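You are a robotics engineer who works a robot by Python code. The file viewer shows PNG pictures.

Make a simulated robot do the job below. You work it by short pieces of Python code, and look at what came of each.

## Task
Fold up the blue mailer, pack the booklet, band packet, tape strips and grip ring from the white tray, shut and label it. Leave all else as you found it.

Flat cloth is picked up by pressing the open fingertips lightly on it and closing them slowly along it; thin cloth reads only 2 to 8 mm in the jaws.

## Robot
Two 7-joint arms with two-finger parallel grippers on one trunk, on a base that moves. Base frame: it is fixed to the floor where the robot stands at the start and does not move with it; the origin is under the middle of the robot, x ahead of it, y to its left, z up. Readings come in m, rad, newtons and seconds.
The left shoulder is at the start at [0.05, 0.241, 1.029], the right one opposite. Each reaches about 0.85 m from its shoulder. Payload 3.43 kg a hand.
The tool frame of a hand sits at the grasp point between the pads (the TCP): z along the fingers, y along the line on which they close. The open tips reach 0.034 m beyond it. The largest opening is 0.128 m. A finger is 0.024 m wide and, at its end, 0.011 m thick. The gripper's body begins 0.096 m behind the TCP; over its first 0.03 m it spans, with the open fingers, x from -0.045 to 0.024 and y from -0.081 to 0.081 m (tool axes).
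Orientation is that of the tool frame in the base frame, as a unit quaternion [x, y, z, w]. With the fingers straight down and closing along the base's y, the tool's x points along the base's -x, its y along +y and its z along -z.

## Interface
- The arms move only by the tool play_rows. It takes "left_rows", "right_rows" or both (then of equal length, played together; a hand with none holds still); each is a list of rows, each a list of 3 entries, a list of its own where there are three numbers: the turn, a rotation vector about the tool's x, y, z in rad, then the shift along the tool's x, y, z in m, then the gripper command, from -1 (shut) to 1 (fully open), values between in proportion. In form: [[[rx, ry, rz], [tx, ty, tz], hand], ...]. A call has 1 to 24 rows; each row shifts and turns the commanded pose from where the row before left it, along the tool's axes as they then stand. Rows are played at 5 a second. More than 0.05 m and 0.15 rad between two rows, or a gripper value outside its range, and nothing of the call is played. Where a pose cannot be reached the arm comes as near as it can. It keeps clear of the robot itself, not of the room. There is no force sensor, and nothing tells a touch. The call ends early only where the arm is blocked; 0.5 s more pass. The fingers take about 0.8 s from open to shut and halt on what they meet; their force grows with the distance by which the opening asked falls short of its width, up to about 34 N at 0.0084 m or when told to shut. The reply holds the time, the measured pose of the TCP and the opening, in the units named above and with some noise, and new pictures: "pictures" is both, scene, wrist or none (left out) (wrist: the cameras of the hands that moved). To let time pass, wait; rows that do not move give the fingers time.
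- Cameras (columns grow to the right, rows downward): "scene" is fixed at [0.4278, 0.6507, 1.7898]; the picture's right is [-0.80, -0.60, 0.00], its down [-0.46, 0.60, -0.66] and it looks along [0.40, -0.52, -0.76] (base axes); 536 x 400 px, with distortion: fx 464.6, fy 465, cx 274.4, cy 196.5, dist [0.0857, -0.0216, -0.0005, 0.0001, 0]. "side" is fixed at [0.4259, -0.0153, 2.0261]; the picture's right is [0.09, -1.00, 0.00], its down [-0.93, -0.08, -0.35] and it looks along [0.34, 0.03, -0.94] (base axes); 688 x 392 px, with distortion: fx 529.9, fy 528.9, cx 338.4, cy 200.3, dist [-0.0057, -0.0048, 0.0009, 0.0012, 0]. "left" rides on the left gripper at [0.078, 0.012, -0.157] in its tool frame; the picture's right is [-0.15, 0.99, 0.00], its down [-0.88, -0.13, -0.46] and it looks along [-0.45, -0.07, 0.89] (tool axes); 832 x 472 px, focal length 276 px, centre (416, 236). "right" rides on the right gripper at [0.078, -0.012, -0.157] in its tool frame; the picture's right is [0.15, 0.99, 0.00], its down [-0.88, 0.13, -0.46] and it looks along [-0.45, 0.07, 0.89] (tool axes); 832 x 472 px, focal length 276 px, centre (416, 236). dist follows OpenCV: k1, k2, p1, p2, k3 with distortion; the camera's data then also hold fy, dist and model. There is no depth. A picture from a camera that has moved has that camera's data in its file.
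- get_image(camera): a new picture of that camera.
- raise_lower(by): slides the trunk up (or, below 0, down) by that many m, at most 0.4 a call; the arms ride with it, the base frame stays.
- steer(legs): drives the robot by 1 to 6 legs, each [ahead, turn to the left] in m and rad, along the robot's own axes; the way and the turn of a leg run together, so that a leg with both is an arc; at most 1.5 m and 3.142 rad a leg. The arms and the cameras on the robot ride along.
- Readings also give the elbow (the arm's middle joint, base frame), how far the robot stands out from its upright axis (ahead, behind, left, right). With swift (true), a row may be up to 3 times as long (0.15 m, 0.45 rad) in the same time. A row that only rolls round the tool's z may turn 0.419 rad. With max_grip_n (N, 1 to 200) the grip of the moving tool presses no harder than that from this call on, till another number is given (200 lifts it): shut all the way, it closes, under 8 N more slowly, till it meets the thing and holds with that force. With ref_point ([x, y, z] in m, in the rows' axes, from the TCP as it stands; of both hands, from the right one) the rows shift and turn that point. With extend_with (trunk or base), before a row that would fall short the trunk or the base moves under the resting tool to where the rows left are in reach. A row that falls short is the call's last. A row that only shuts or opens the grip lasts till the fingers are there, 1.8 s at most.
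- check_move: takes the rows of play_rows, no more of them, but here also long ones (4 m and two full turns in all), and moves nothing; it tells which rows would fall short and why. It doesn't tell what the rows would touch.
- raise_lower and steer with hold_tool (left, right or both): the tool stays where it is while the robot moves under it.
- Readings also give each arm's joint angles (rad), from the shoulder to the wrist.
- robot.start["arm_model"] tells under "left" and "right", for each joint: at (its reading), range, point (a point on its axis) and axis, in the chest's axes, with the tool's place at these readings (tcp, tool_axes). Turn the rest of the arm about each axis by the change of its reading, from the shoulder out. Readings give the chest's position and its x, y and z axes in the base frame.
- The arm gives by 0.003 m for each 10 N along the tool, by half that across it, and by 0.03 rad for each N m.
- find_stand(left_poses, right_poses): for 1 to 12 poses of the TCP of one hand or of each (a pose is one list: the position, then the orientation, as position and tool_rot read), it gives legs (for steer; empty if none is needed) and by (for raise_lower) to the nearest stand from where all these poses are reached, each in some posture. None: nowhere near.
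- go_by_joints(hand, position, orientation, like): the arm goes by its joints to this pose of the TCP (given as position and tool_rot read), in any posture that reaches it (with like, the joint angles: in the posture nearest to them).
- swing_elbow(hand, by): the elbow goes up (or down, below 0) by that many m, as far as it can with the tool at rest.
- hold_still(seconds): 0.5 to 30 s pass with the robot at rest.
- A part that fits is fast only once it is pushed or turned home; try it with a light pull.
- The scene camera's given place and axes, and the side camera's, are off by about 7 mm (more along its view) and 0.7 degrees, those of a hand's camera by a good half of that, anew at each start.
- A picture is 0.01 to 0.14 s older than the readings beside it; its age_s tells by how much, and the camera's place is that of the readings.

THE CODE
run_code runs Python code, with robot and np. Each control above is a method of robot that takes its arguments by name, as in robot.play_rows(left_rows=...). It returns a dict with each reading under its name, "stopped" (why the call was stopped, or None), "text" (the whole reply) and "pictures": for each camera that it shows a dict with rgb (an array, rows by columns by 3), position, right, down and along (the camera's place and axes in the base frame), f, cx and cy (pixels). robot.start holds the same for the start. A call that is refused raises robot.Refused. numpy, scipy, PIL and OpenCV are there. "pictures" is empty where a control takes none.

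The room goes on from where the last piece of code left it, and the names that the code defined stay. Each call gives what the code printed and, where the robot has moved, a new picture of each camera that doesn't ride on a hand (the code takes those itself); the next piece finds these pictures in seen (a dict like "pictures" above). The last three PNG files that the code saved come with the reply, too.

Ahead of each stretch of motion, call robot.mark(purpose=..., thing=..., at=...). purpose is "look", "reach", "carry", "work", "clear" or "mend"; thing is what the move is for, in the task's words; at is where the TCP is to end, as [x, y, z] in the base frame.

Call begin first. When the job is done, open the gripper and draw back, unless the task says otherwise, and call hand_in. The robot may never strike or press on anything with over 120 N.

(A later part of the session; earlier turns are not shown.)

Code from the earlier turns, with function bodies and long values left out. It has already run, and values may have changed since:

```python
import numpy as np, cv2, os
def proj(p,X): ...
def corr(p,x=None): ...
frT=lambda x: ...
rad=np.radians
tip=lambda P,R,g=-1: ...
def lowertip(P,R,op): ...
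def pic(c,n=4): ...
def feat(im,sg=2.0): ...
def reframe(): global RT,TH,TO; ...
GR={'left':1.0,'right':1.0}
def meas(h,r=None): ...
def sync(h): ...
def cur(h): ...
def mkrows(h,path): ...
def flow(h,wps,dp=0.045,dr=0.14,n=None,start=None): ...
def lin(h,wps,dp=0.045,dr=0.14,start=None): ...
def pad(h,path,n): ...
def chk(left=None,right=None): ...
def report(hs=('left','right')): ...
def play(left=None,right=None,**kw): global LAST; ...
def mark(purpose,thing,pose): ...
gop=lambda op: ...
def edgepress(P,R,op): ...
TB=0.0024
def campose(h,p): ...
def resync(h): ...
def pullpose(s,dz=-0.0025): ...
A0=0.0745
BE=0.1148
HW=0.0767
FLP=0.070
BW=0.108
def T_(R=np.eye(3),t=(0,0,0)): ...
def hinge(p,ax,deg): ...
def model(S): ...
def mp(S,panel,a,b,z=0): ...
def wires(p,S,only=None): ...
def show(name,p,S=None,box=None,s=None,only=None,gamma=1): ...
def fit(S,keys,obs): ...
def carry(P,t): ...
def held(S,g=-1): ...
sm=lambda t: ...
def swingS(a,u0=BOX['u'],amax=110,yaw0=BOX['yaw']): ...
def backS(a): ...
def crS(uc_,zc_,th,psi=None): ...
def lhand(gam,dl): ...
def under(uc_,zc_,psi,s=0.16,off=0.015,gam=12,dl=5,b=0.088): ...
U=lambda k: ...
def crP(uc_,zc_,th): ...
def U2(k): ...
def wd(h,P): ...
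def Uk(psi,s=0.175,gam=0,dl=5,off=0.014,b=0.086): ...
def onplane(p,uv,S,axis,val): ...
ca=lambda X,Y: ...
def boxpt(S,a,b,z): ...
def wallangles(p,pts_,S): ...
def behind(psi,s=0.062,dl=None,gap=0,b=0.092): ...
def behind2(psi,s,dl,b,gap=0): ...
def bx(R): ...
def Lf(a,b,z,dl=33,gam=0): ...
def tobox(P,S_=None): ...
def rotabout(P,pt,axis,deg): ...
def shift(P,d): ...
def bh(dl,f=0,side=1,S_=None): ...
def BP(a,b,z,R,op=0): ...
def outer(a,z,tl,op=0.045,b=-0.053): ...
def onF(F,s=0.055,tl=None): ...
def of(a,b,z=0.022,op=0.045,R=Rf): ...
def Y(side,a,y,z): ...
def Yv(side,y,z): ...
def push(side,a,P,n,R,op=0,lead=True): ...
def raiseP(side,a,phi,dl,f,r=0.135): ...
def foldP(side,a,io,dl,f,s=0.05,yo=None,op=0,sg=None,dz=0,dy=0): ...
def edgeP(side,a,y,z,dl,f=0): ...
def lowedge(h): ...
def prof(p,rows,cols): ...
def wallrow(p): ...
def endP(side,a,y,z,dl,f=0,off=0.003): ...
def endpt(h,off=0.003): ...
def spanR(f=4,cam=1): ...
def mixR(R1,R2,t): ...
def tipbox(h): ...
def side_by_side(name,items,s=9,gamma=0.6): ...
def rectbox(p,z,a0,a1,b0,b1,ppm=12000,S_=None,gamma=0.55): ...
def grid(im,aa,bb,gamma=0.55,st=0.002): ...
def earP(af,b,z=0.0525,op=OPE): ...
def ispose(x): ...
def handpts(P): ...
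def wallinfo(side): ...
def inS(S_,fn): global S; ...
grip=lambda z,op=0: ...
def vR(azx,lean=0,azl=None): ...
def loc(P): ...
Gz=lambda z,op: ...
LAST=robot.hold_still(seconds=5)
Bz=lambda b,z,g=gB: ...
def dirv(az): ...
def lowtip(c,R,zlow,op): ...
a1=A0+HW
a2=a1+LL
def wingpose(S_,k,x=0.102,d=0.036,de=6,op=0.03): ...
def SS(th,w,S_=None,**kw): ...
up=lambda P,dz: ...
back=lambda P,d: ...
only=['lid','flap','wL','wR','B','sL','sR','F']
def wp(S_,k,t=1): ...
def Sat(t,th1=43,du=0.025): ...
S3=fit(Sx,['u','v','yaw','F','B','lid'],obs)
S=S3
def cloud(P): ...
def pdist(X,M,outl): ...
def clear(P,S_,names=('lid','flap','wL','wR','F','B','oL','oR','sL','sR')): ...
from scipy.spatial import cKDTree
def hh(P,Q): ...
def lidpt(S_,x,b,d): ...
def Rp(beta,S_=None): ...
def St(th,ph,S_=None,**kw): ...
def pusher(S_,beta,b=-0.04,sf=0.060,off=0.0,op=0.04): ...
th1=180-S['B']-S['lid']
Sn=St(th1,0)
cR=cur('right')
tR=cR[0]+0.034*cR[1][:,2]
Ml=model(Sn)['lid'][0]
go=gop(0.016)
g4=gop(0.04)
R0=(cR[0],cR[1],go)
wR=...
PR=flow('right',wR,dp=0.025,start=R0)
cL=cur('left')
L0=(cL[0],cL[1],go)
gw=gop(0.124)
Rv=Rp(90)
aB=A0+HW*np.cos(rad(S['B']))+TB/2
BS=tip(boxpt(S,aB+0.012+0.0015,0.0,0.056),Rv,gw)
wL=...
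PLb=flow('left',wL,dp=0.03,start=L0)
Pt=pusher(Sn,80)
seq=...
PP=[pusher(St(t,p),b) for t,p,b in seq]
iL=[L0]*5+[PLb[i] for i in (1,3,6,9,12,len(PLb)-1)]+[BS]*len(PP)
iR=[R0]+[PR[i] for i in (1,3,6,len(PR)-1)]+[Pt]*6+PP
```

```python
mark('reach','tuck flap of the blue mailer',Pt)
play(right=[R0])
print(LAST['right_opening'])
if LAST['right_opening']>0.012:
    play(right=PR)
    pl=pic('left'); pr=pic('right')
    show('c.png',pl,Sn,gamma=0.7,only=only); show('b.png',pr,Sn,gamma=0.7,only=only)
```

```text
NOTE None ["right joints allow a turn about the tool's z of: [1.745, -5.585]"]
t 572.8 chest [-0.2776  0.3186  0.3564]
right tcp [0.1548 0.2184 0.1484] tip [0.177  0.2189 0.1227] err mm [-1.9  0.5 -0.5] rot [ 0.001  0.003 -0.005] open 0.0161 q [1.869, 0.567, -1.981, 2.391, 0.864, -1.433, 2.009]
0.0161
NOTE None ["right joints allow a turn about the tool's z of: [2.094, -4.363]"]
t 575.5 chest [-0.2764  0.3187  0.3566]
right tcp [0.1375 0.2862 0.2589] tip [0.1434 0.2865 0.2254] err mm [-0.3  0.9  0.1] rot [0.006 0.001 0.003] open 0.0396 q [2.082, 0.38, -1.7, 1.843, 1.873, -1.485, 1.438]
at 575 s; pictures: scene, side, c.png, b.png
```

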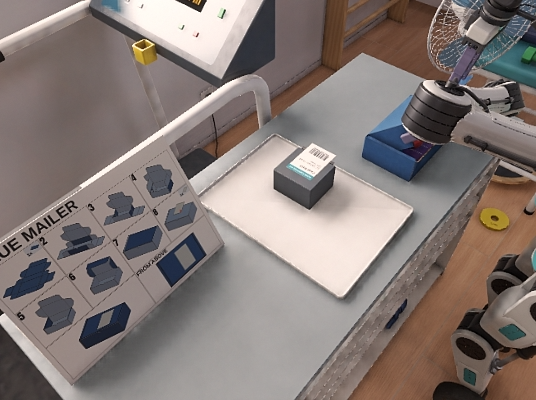

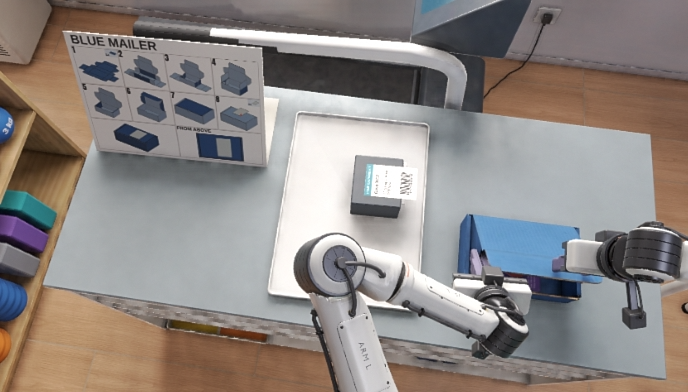

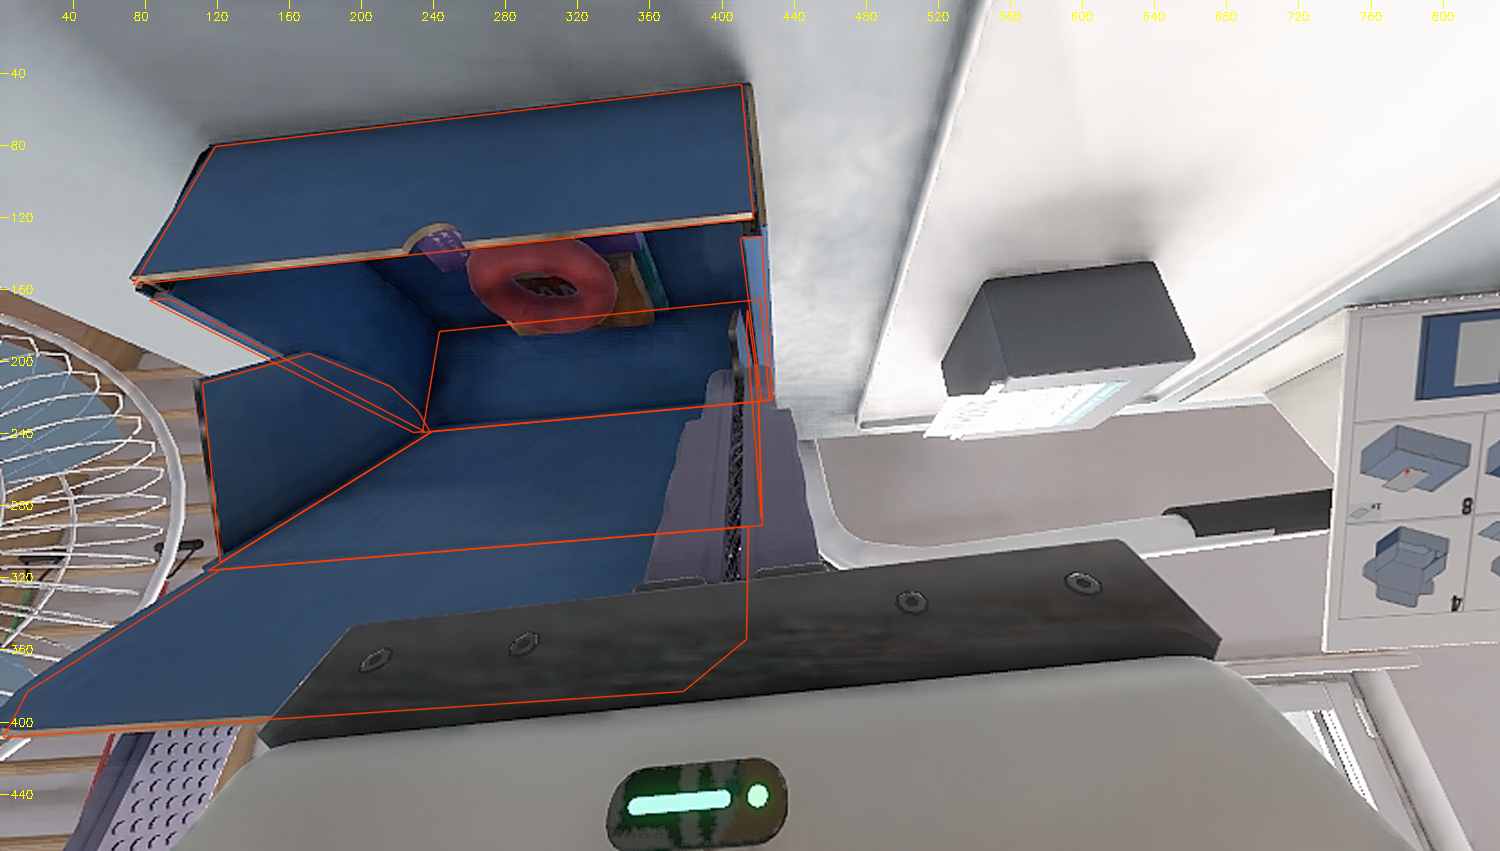

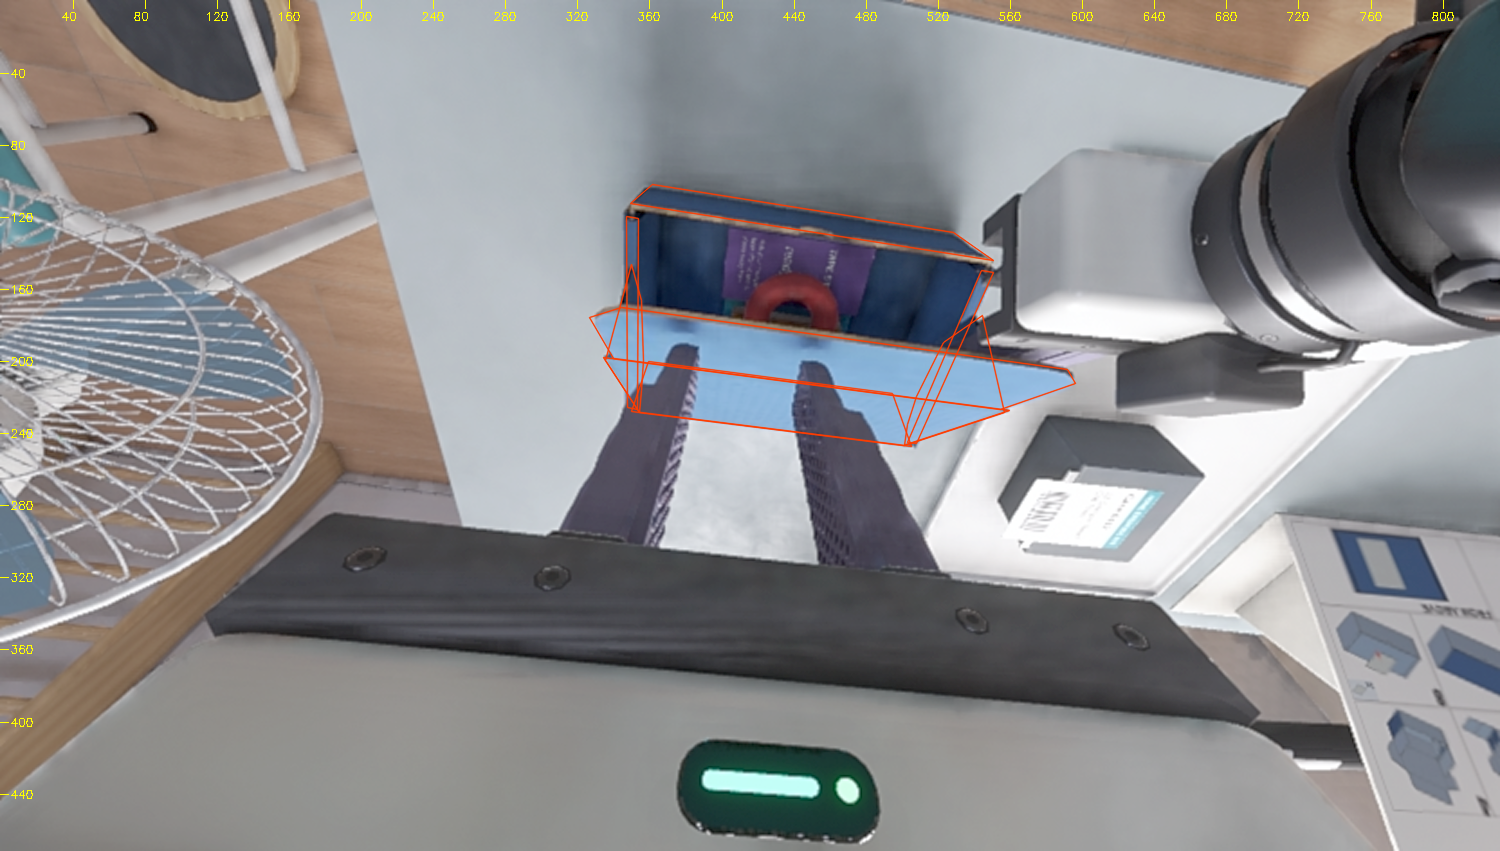

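```python
Pt=pusher(St(th1,4),80,sf=0.061)
play(right=[Pt])
mark('reach','back wall of the blue mailer',BS)
play(left=[L0])
pl=pic('left'); pr=pic('right')
show('c.png',pl,Sn,gamma=0.7,only=only); show('b.png',pr,Sn,box=(300,80,620,280),gamma=0.7,only=only)
```

```text
NOTE None ["right joints allow a turn about the tool's z of: [2.094, -4.538]"]
t 576.0 chest [-0.2763  0.3189  0.3566]
right tcp [0.1289 0.2856 0.2497] tip [0.1349 0.2859 0.2162] err mm [ 0.   0.4 -0.8] rot [ 0.006 -0.003  0.001] open 0.0396 q [2.075, 0.389, -1.703, 1.888, 1.859, -1.468, 1.473]
NOTE None ["left joints allow a turn about the tool's z of: [5.585, -1.745]"]
t 576.8 chest [-0.2762  0.3189  0.3566]
left tcp [0.1496 0.43   0.1435] tip [0.172  0.4301 0.1179] err mm [-1.6 -0.6 -2.4] rot [-0.002 -0.003 -0.005] open 0.0163 q [1.901, 0.511, -2.018, 2.374, 0.864, -1.401, 2.049]
at 577 s; pictures: scene, side, c.png, b.png
```

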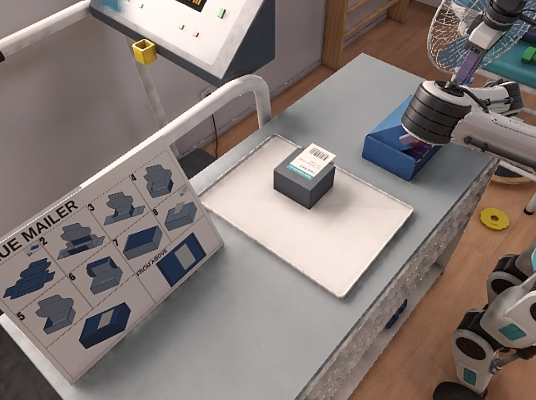

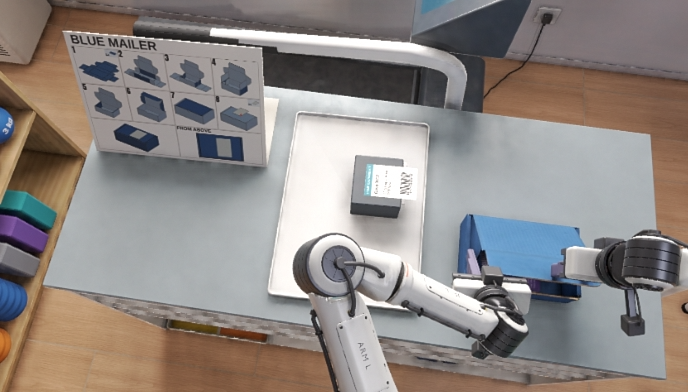

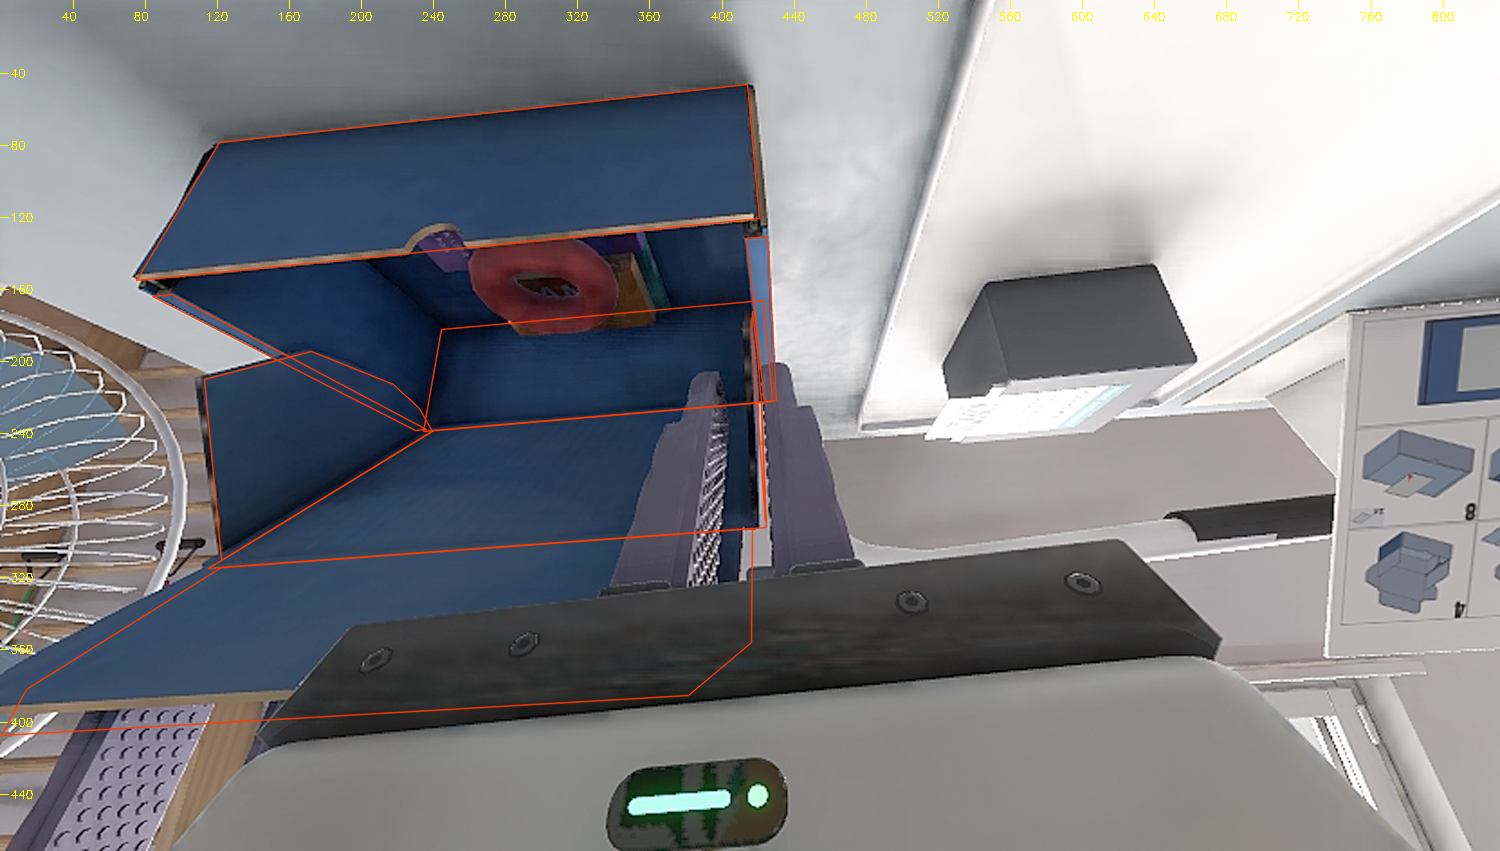

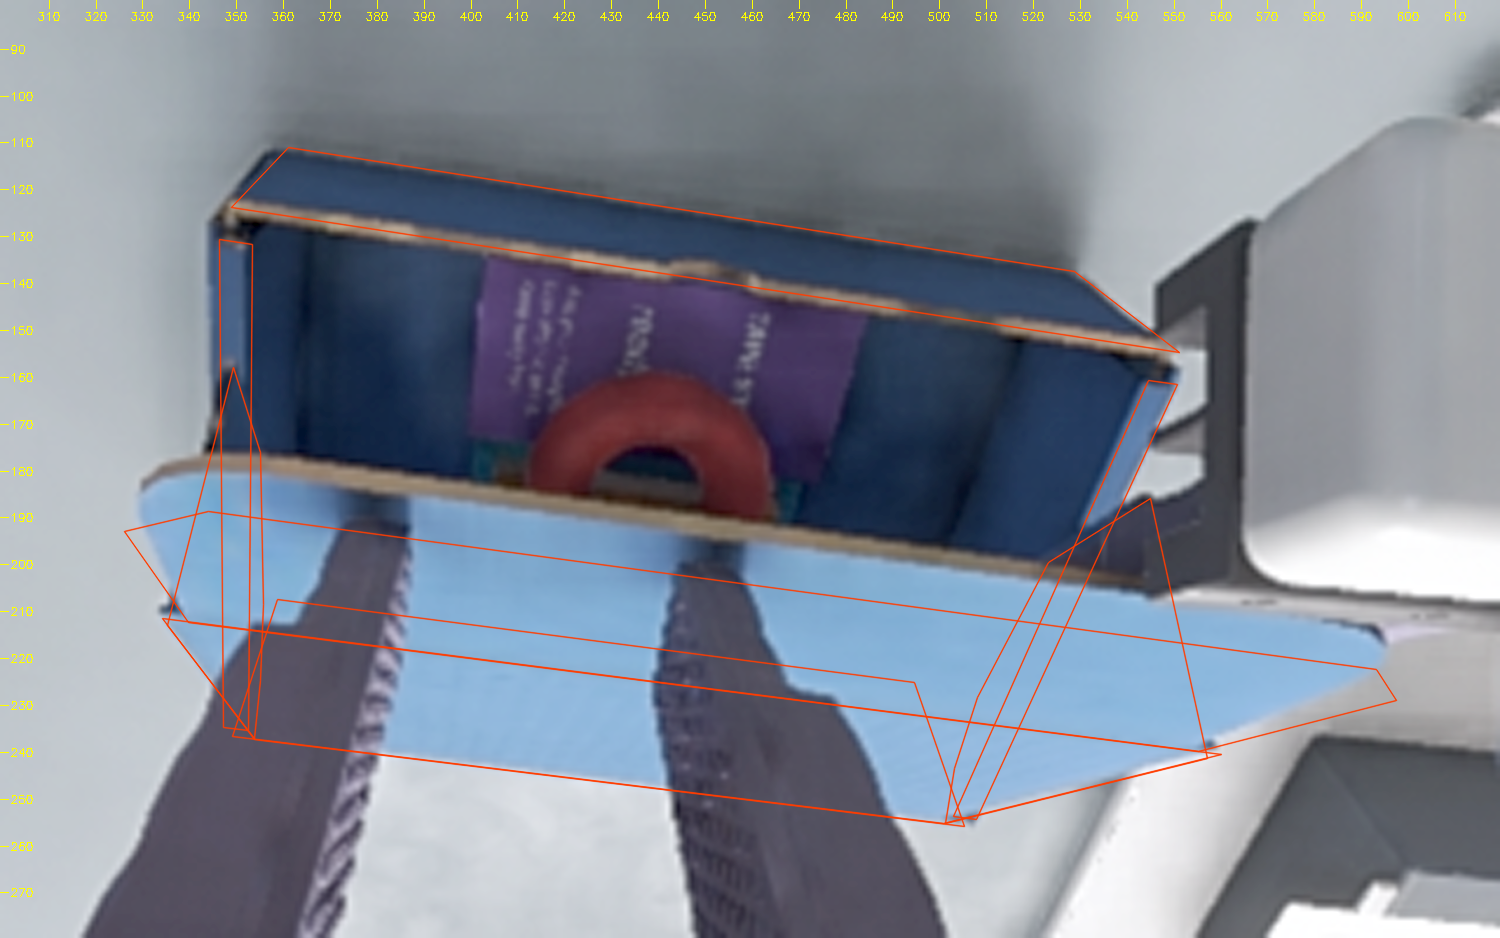

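```python
Sn=St(th1,7)
wL=[tip(lidpt(Sn,0.138,0.1075,0.045),Rp(50),go),tip(lidpt(Sn,0.152,0.137,0.044),Rp(53),go),tip(boxpt(S,-0.03,0.17,0.15),Rp(72),go),tip(boxpt(S,0.06,0.165,0.15),Rp(88),gop(0.03)),
    tip(boxpt(S,0.105,0.09,0.125),Rv,gop(0.09)),tip(boxpt(S,0.106,0.015,0.085),Rv,gw),shift(BS,[0.008,0,0])]
PLb=flow('left',wL,dp=0.03)
print([clear(p,Sn) for p in PLb]); print([hh(p,Pt) for p in PLb])
if chk(left=PLb):
    play(left=PLb)
    pl=pic('left'); ps=pic('side')
    show('c.png',pl,Sn,gamma=0.7,only=only+['oL','oR']); print(tipbox('left'))
```

```text
['wL 5', 'flap 13', 'flap 20', 'flap 34', 'lid 36', 'lid 33', 'lid 37', 'lid 41', 'lid 44', 'lid 47', 'lid 48', 'lid 43', 'lid 36', 'lid 27', 'B 17', 'B 10']
[41, 59, 47, 42, 48, 47, 56, 86, 93, 82, 75, 72, 67, 61, 63, 52]
check(16 rows): every row is in reach
NOTE None ["left joints allow a turn about the tool's z of: [3.84, -2.269]"]
t 580.4 chest [-0.2772  0.32    0.3536]
left tcp [0.2984 0.3268 0.0918] tip [0.2984 0.3267 0.0578] err mm [ 0.3 -0.9  1.8] rot [-0.002 -0.    -0.001] open 0.1241 q [1.649, -0.086, -1.89, 0.766, 1.862, -1.403, 0.805]
[ 0.0992 -0.0011  0.0578]
at 580 s; pictures: scene, side, c.png
```

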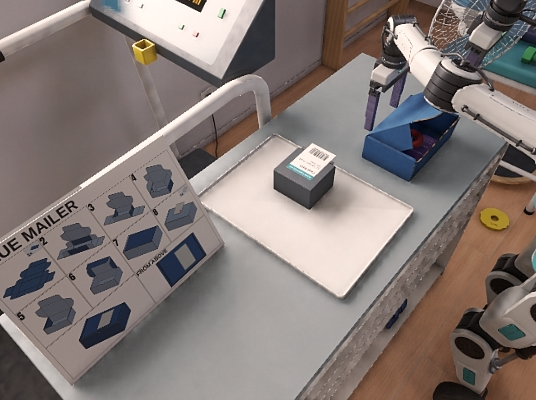

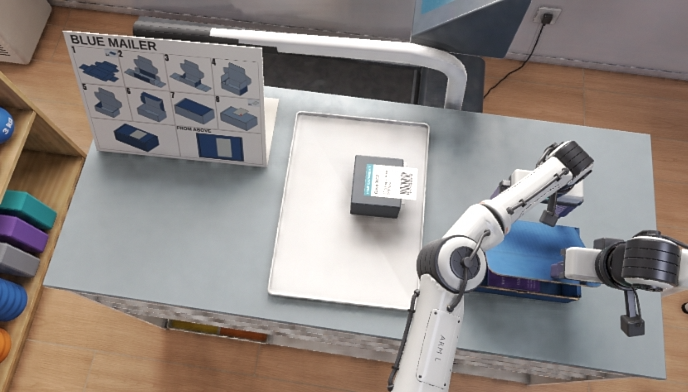

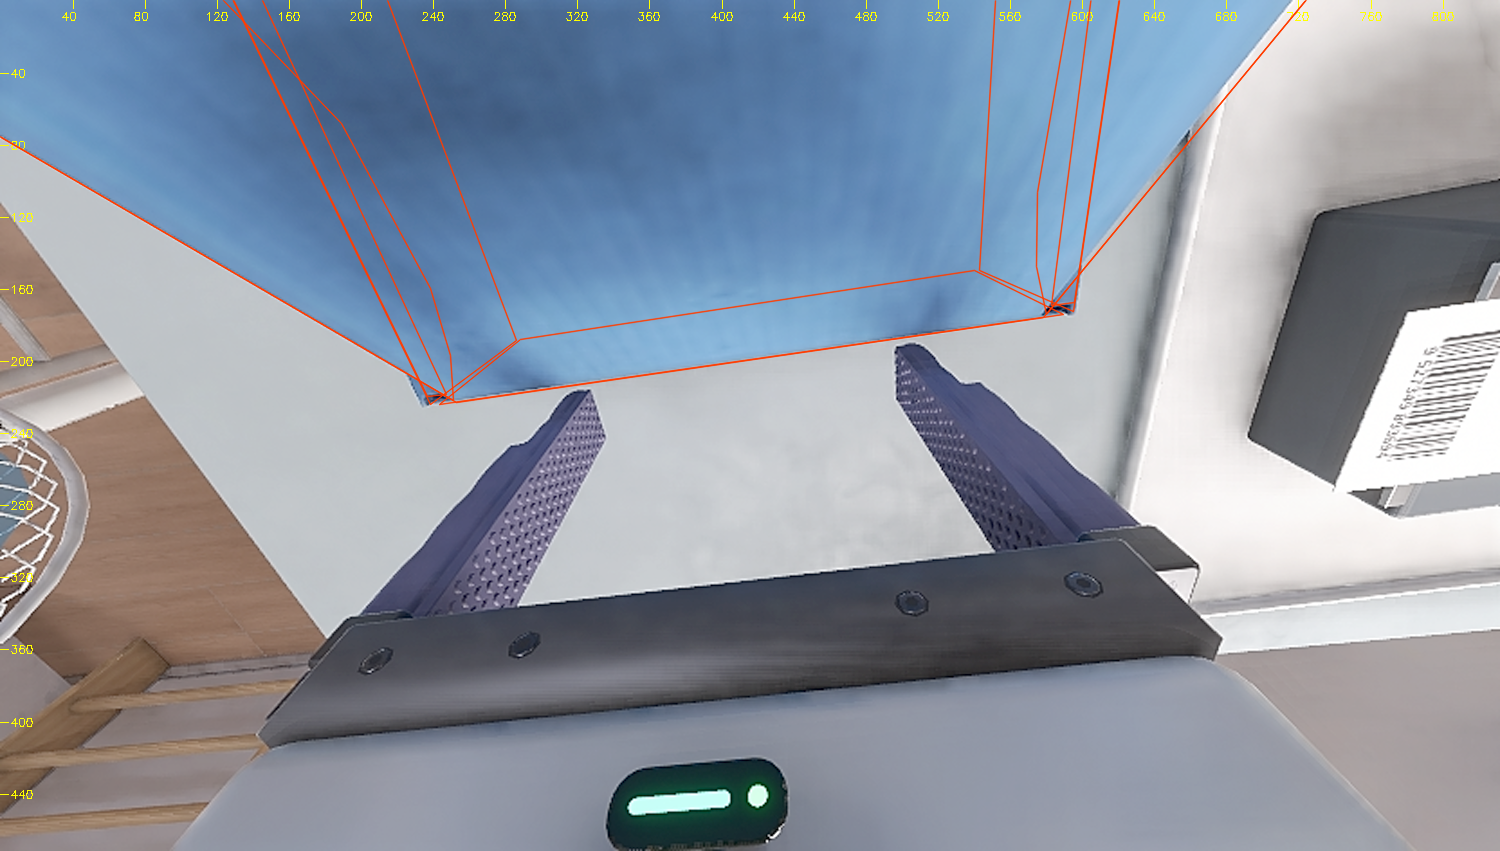

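```python
BS=tip(boxpt(S,aB+0.012+0.0003,0.0,0.055),Rv,gw)
seq=[(th1,10,80),(th1,18,79),(th1,27,78),(th1,36,76),(th1,45,75),(th1,54,73.5),(42.3,62,72)]
PP=[pusher(St(t,p),b,sf=0.061) for t,p,b in seq]
mark('work','tuck flap of the blue mailer',pusher(St(19,104),56))
play(left=[BS],right=PP)
Sx=St(42.3,62); pr=pic('right'); pc_=pic('scene')
show('b.png',pr,Sx,box=(280,90,660,330),gamma=0.7,only=only); show('a.png',pc_,Sx,box=(350,60,480,200),gamma=0.7,only=only+['oL'])
```

```text
NOTE None ["left joints allow a turn about the tool's z of: [3.84, -2.269]", "right joints allow a turn about the tool's z of: [1.222, -4.712]"]
t 582.3 chest [-0.2763  0.3203  0.3563]
left tcp [0.2891 0.3278 0.0904] tip [0.2891 0.3277 0.0564] err mm [0.1 0.1 1.4] rot [-0.004 -0.002 -0.001] open 0.1241 q [1.656, -0.052, -1.892, 0.848, 1.854, -1.386, 0.852]
right tcp [0.1107 0.2861 0.1939] tip [0.121  0.2863 0.1615] err mm [-1.3  1.1  1.5] rot [0.003 0.007 0.003] open 0.0396 q [2.047, 0.368, -1.803, 2.103, 1.62, -1.346, 1.719]
at 582 s; pictures: scene, side, b.png, a.png
```

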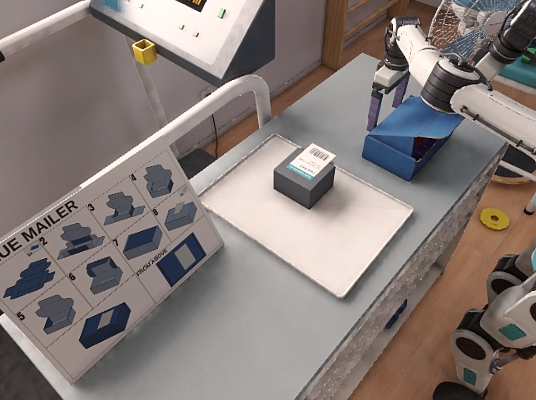

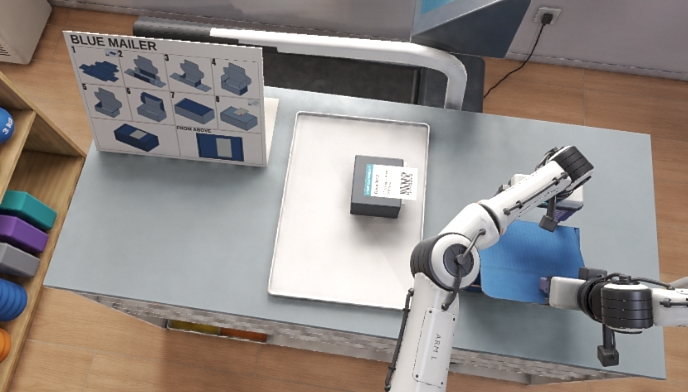

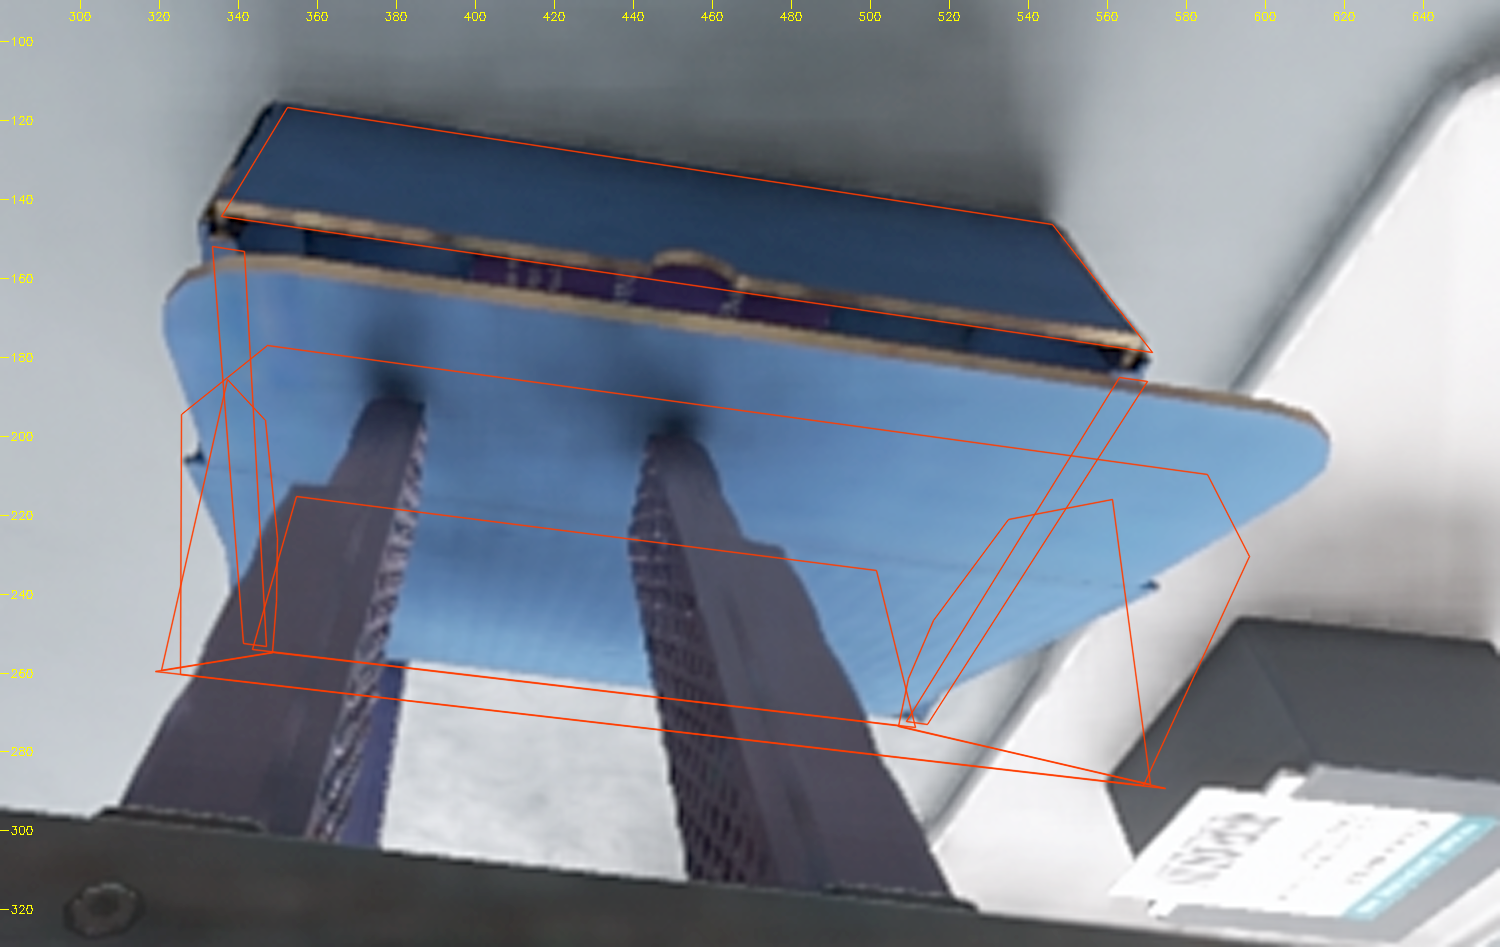

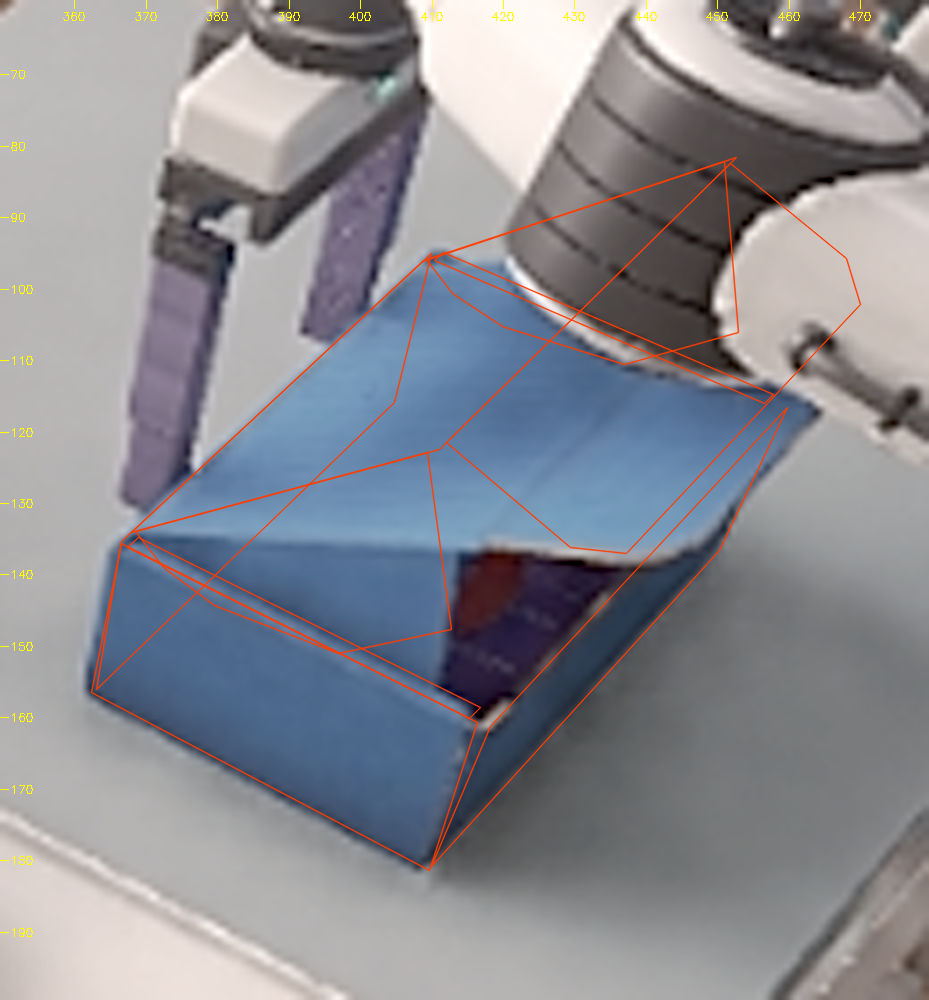

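```python
z_=lambda x,y:np.array([280+x/(1500/380),90+y/(1500/380)])
obs=[(pr,z_(186,459),'lid',a2,-BW),(pr,z_(1158,586),'lid',a2,BW),(pr,z_(215,205),'F',-A0-HW,-BE),(pr,z_(1142,337),'F',-A0-HW,BE),(pr,z_(273,102),'F',-A0,-0.1155),(pr,z_(1053,226),'F',-A0,0.1155)]
S4=fit(St(26,10),['u','v','yaw','lid','F'],obs)
# flap angle from its tip edge
from scipy.optimize import minimize_scalar
def edge_err(ph,S_,p,uvs,L=FLP):
    A,B=[proj(corr(p),frT(mp(dict(S_,flap=ph),'flap',a2+L,b)))[0] for b in (-0.08,0.08)]; n=np.array([-(B-A)[1],(B-A)[0]]); n/=np.linalg.norm(n)
    return np.mean([(uv-A)@n for uv in uvs])
uvs=[z_(400,277),z_(1100,379)]
for ph in range(0,30,3): print(ph,round(float(edge_err(ph,S4,pr,uvs)),1),end='; ')
print('theta',180-S4['B']-S4['lid'])
S4['flap']=11
show('b.png',pr,S4,box=(280,90,660,330),gamma=0.7,only=only); show('a.png',pc_,S4,box=(350,60,480,200),gamma=0.7,only=only+['oL'])
```

```text
{'u': 0.1991, 'v': 0.3248, 'yaw': 0.881, 'lid': 66.6191, 'F': 84.805} res [0.6 0.6 0.5 1.9 1.3 1.2]
0 -5.1; 3 -0.2; 6 4.4; 9 8.7; 12 12.8; 15 16.5; 18 19.8; 21 22.9; 24 25.6; 27 27.9; theta 24.623377238428105
at 582 s; pictures: b.png, a.png
```

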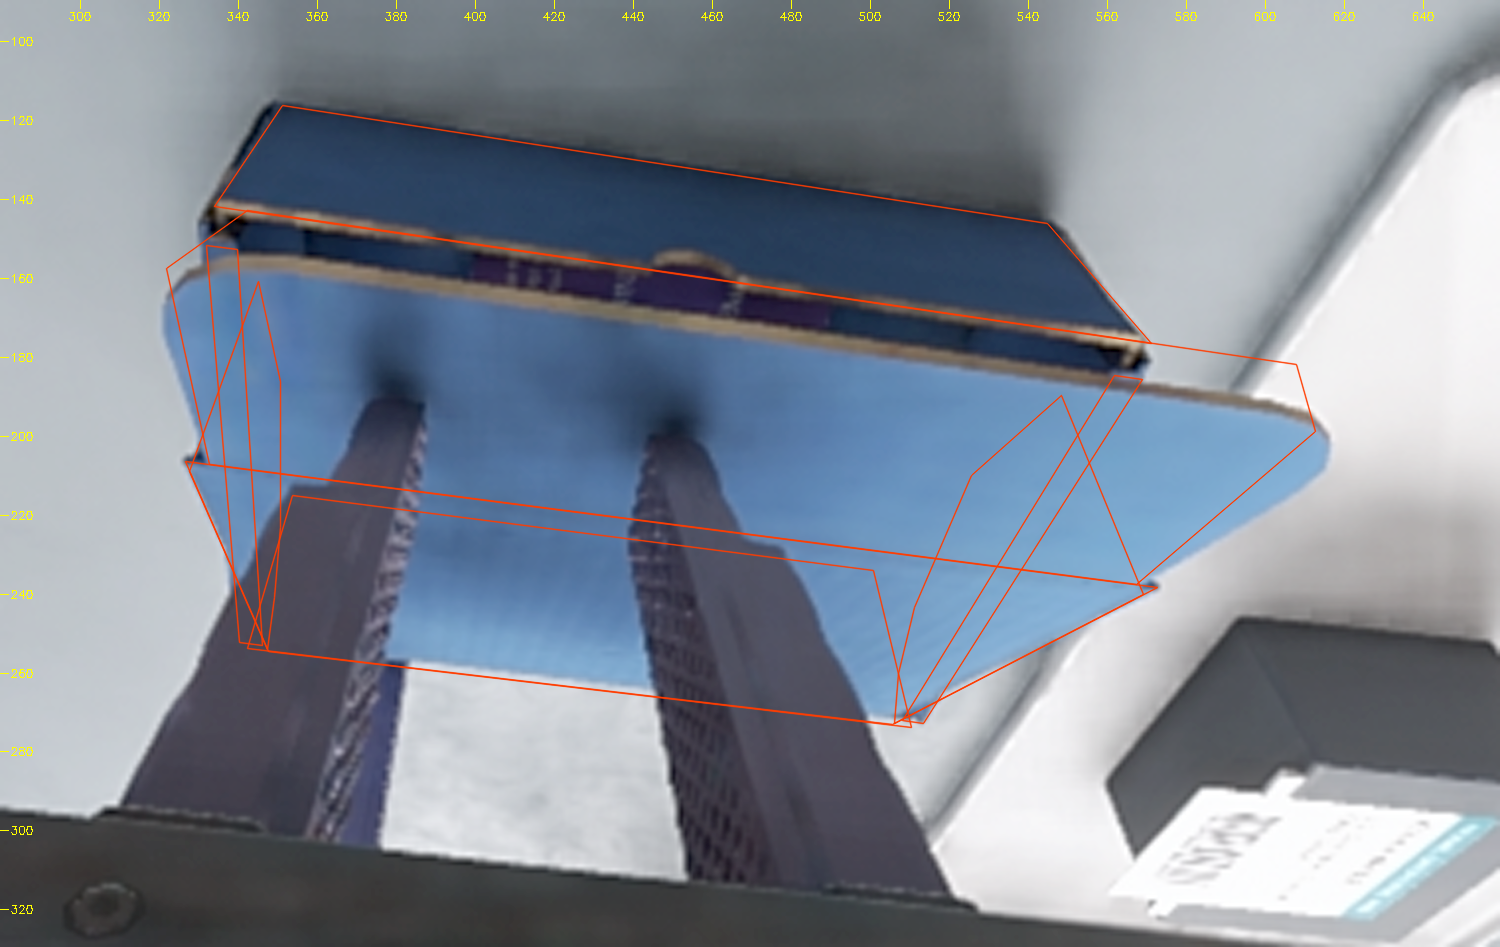

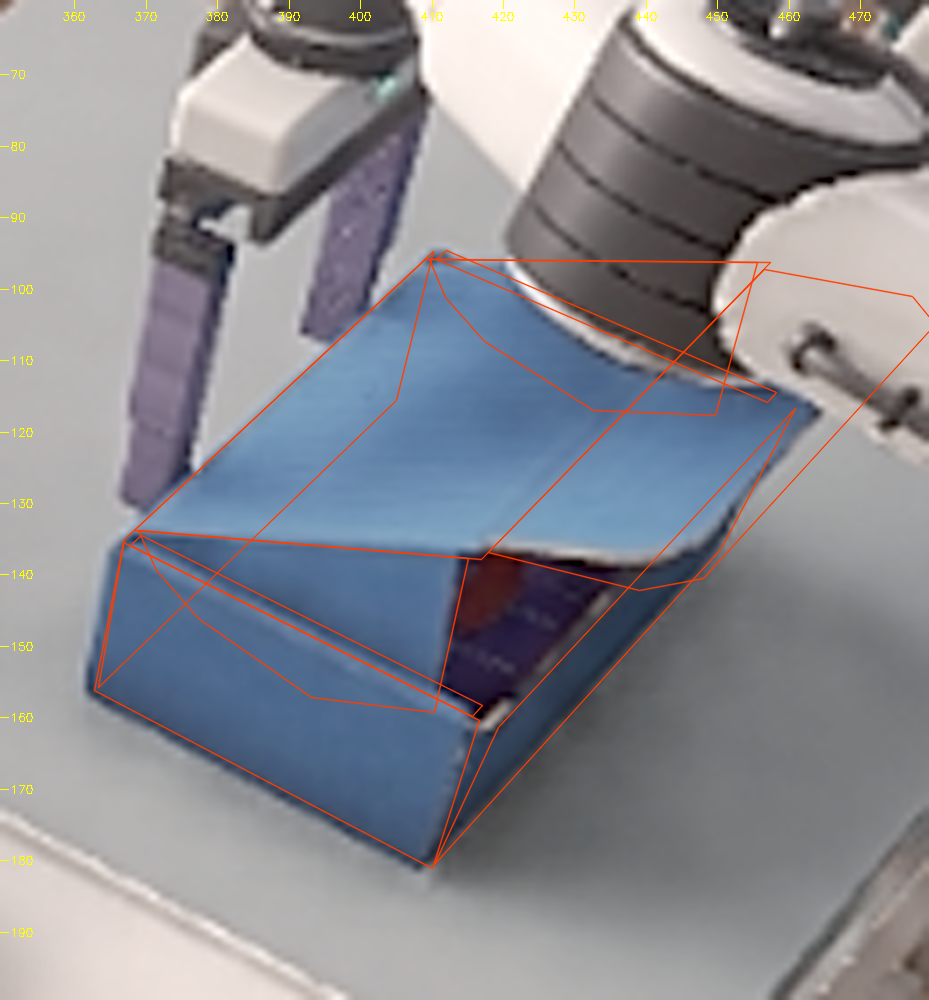

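```python
S4['flap']=3.5
p,R=meas('right'); print(clear((p,R,GR['right']),S4), tipbox('right'))
pl=pic('left'); ps=pic('side')
show('c.png',pl,S4,gamma=0.7,only=only); show('a.png',ps,S4,box=(460,200,640,330),gamma=0.7,only=only); show('b.png',pr,None,box=(350,150,490,240),gamma=0.8)
```

```text
flap 5 [-0.0789 -0.0388  0.1615]
at 582 s; pictures: c.png, a.png, b.png
```

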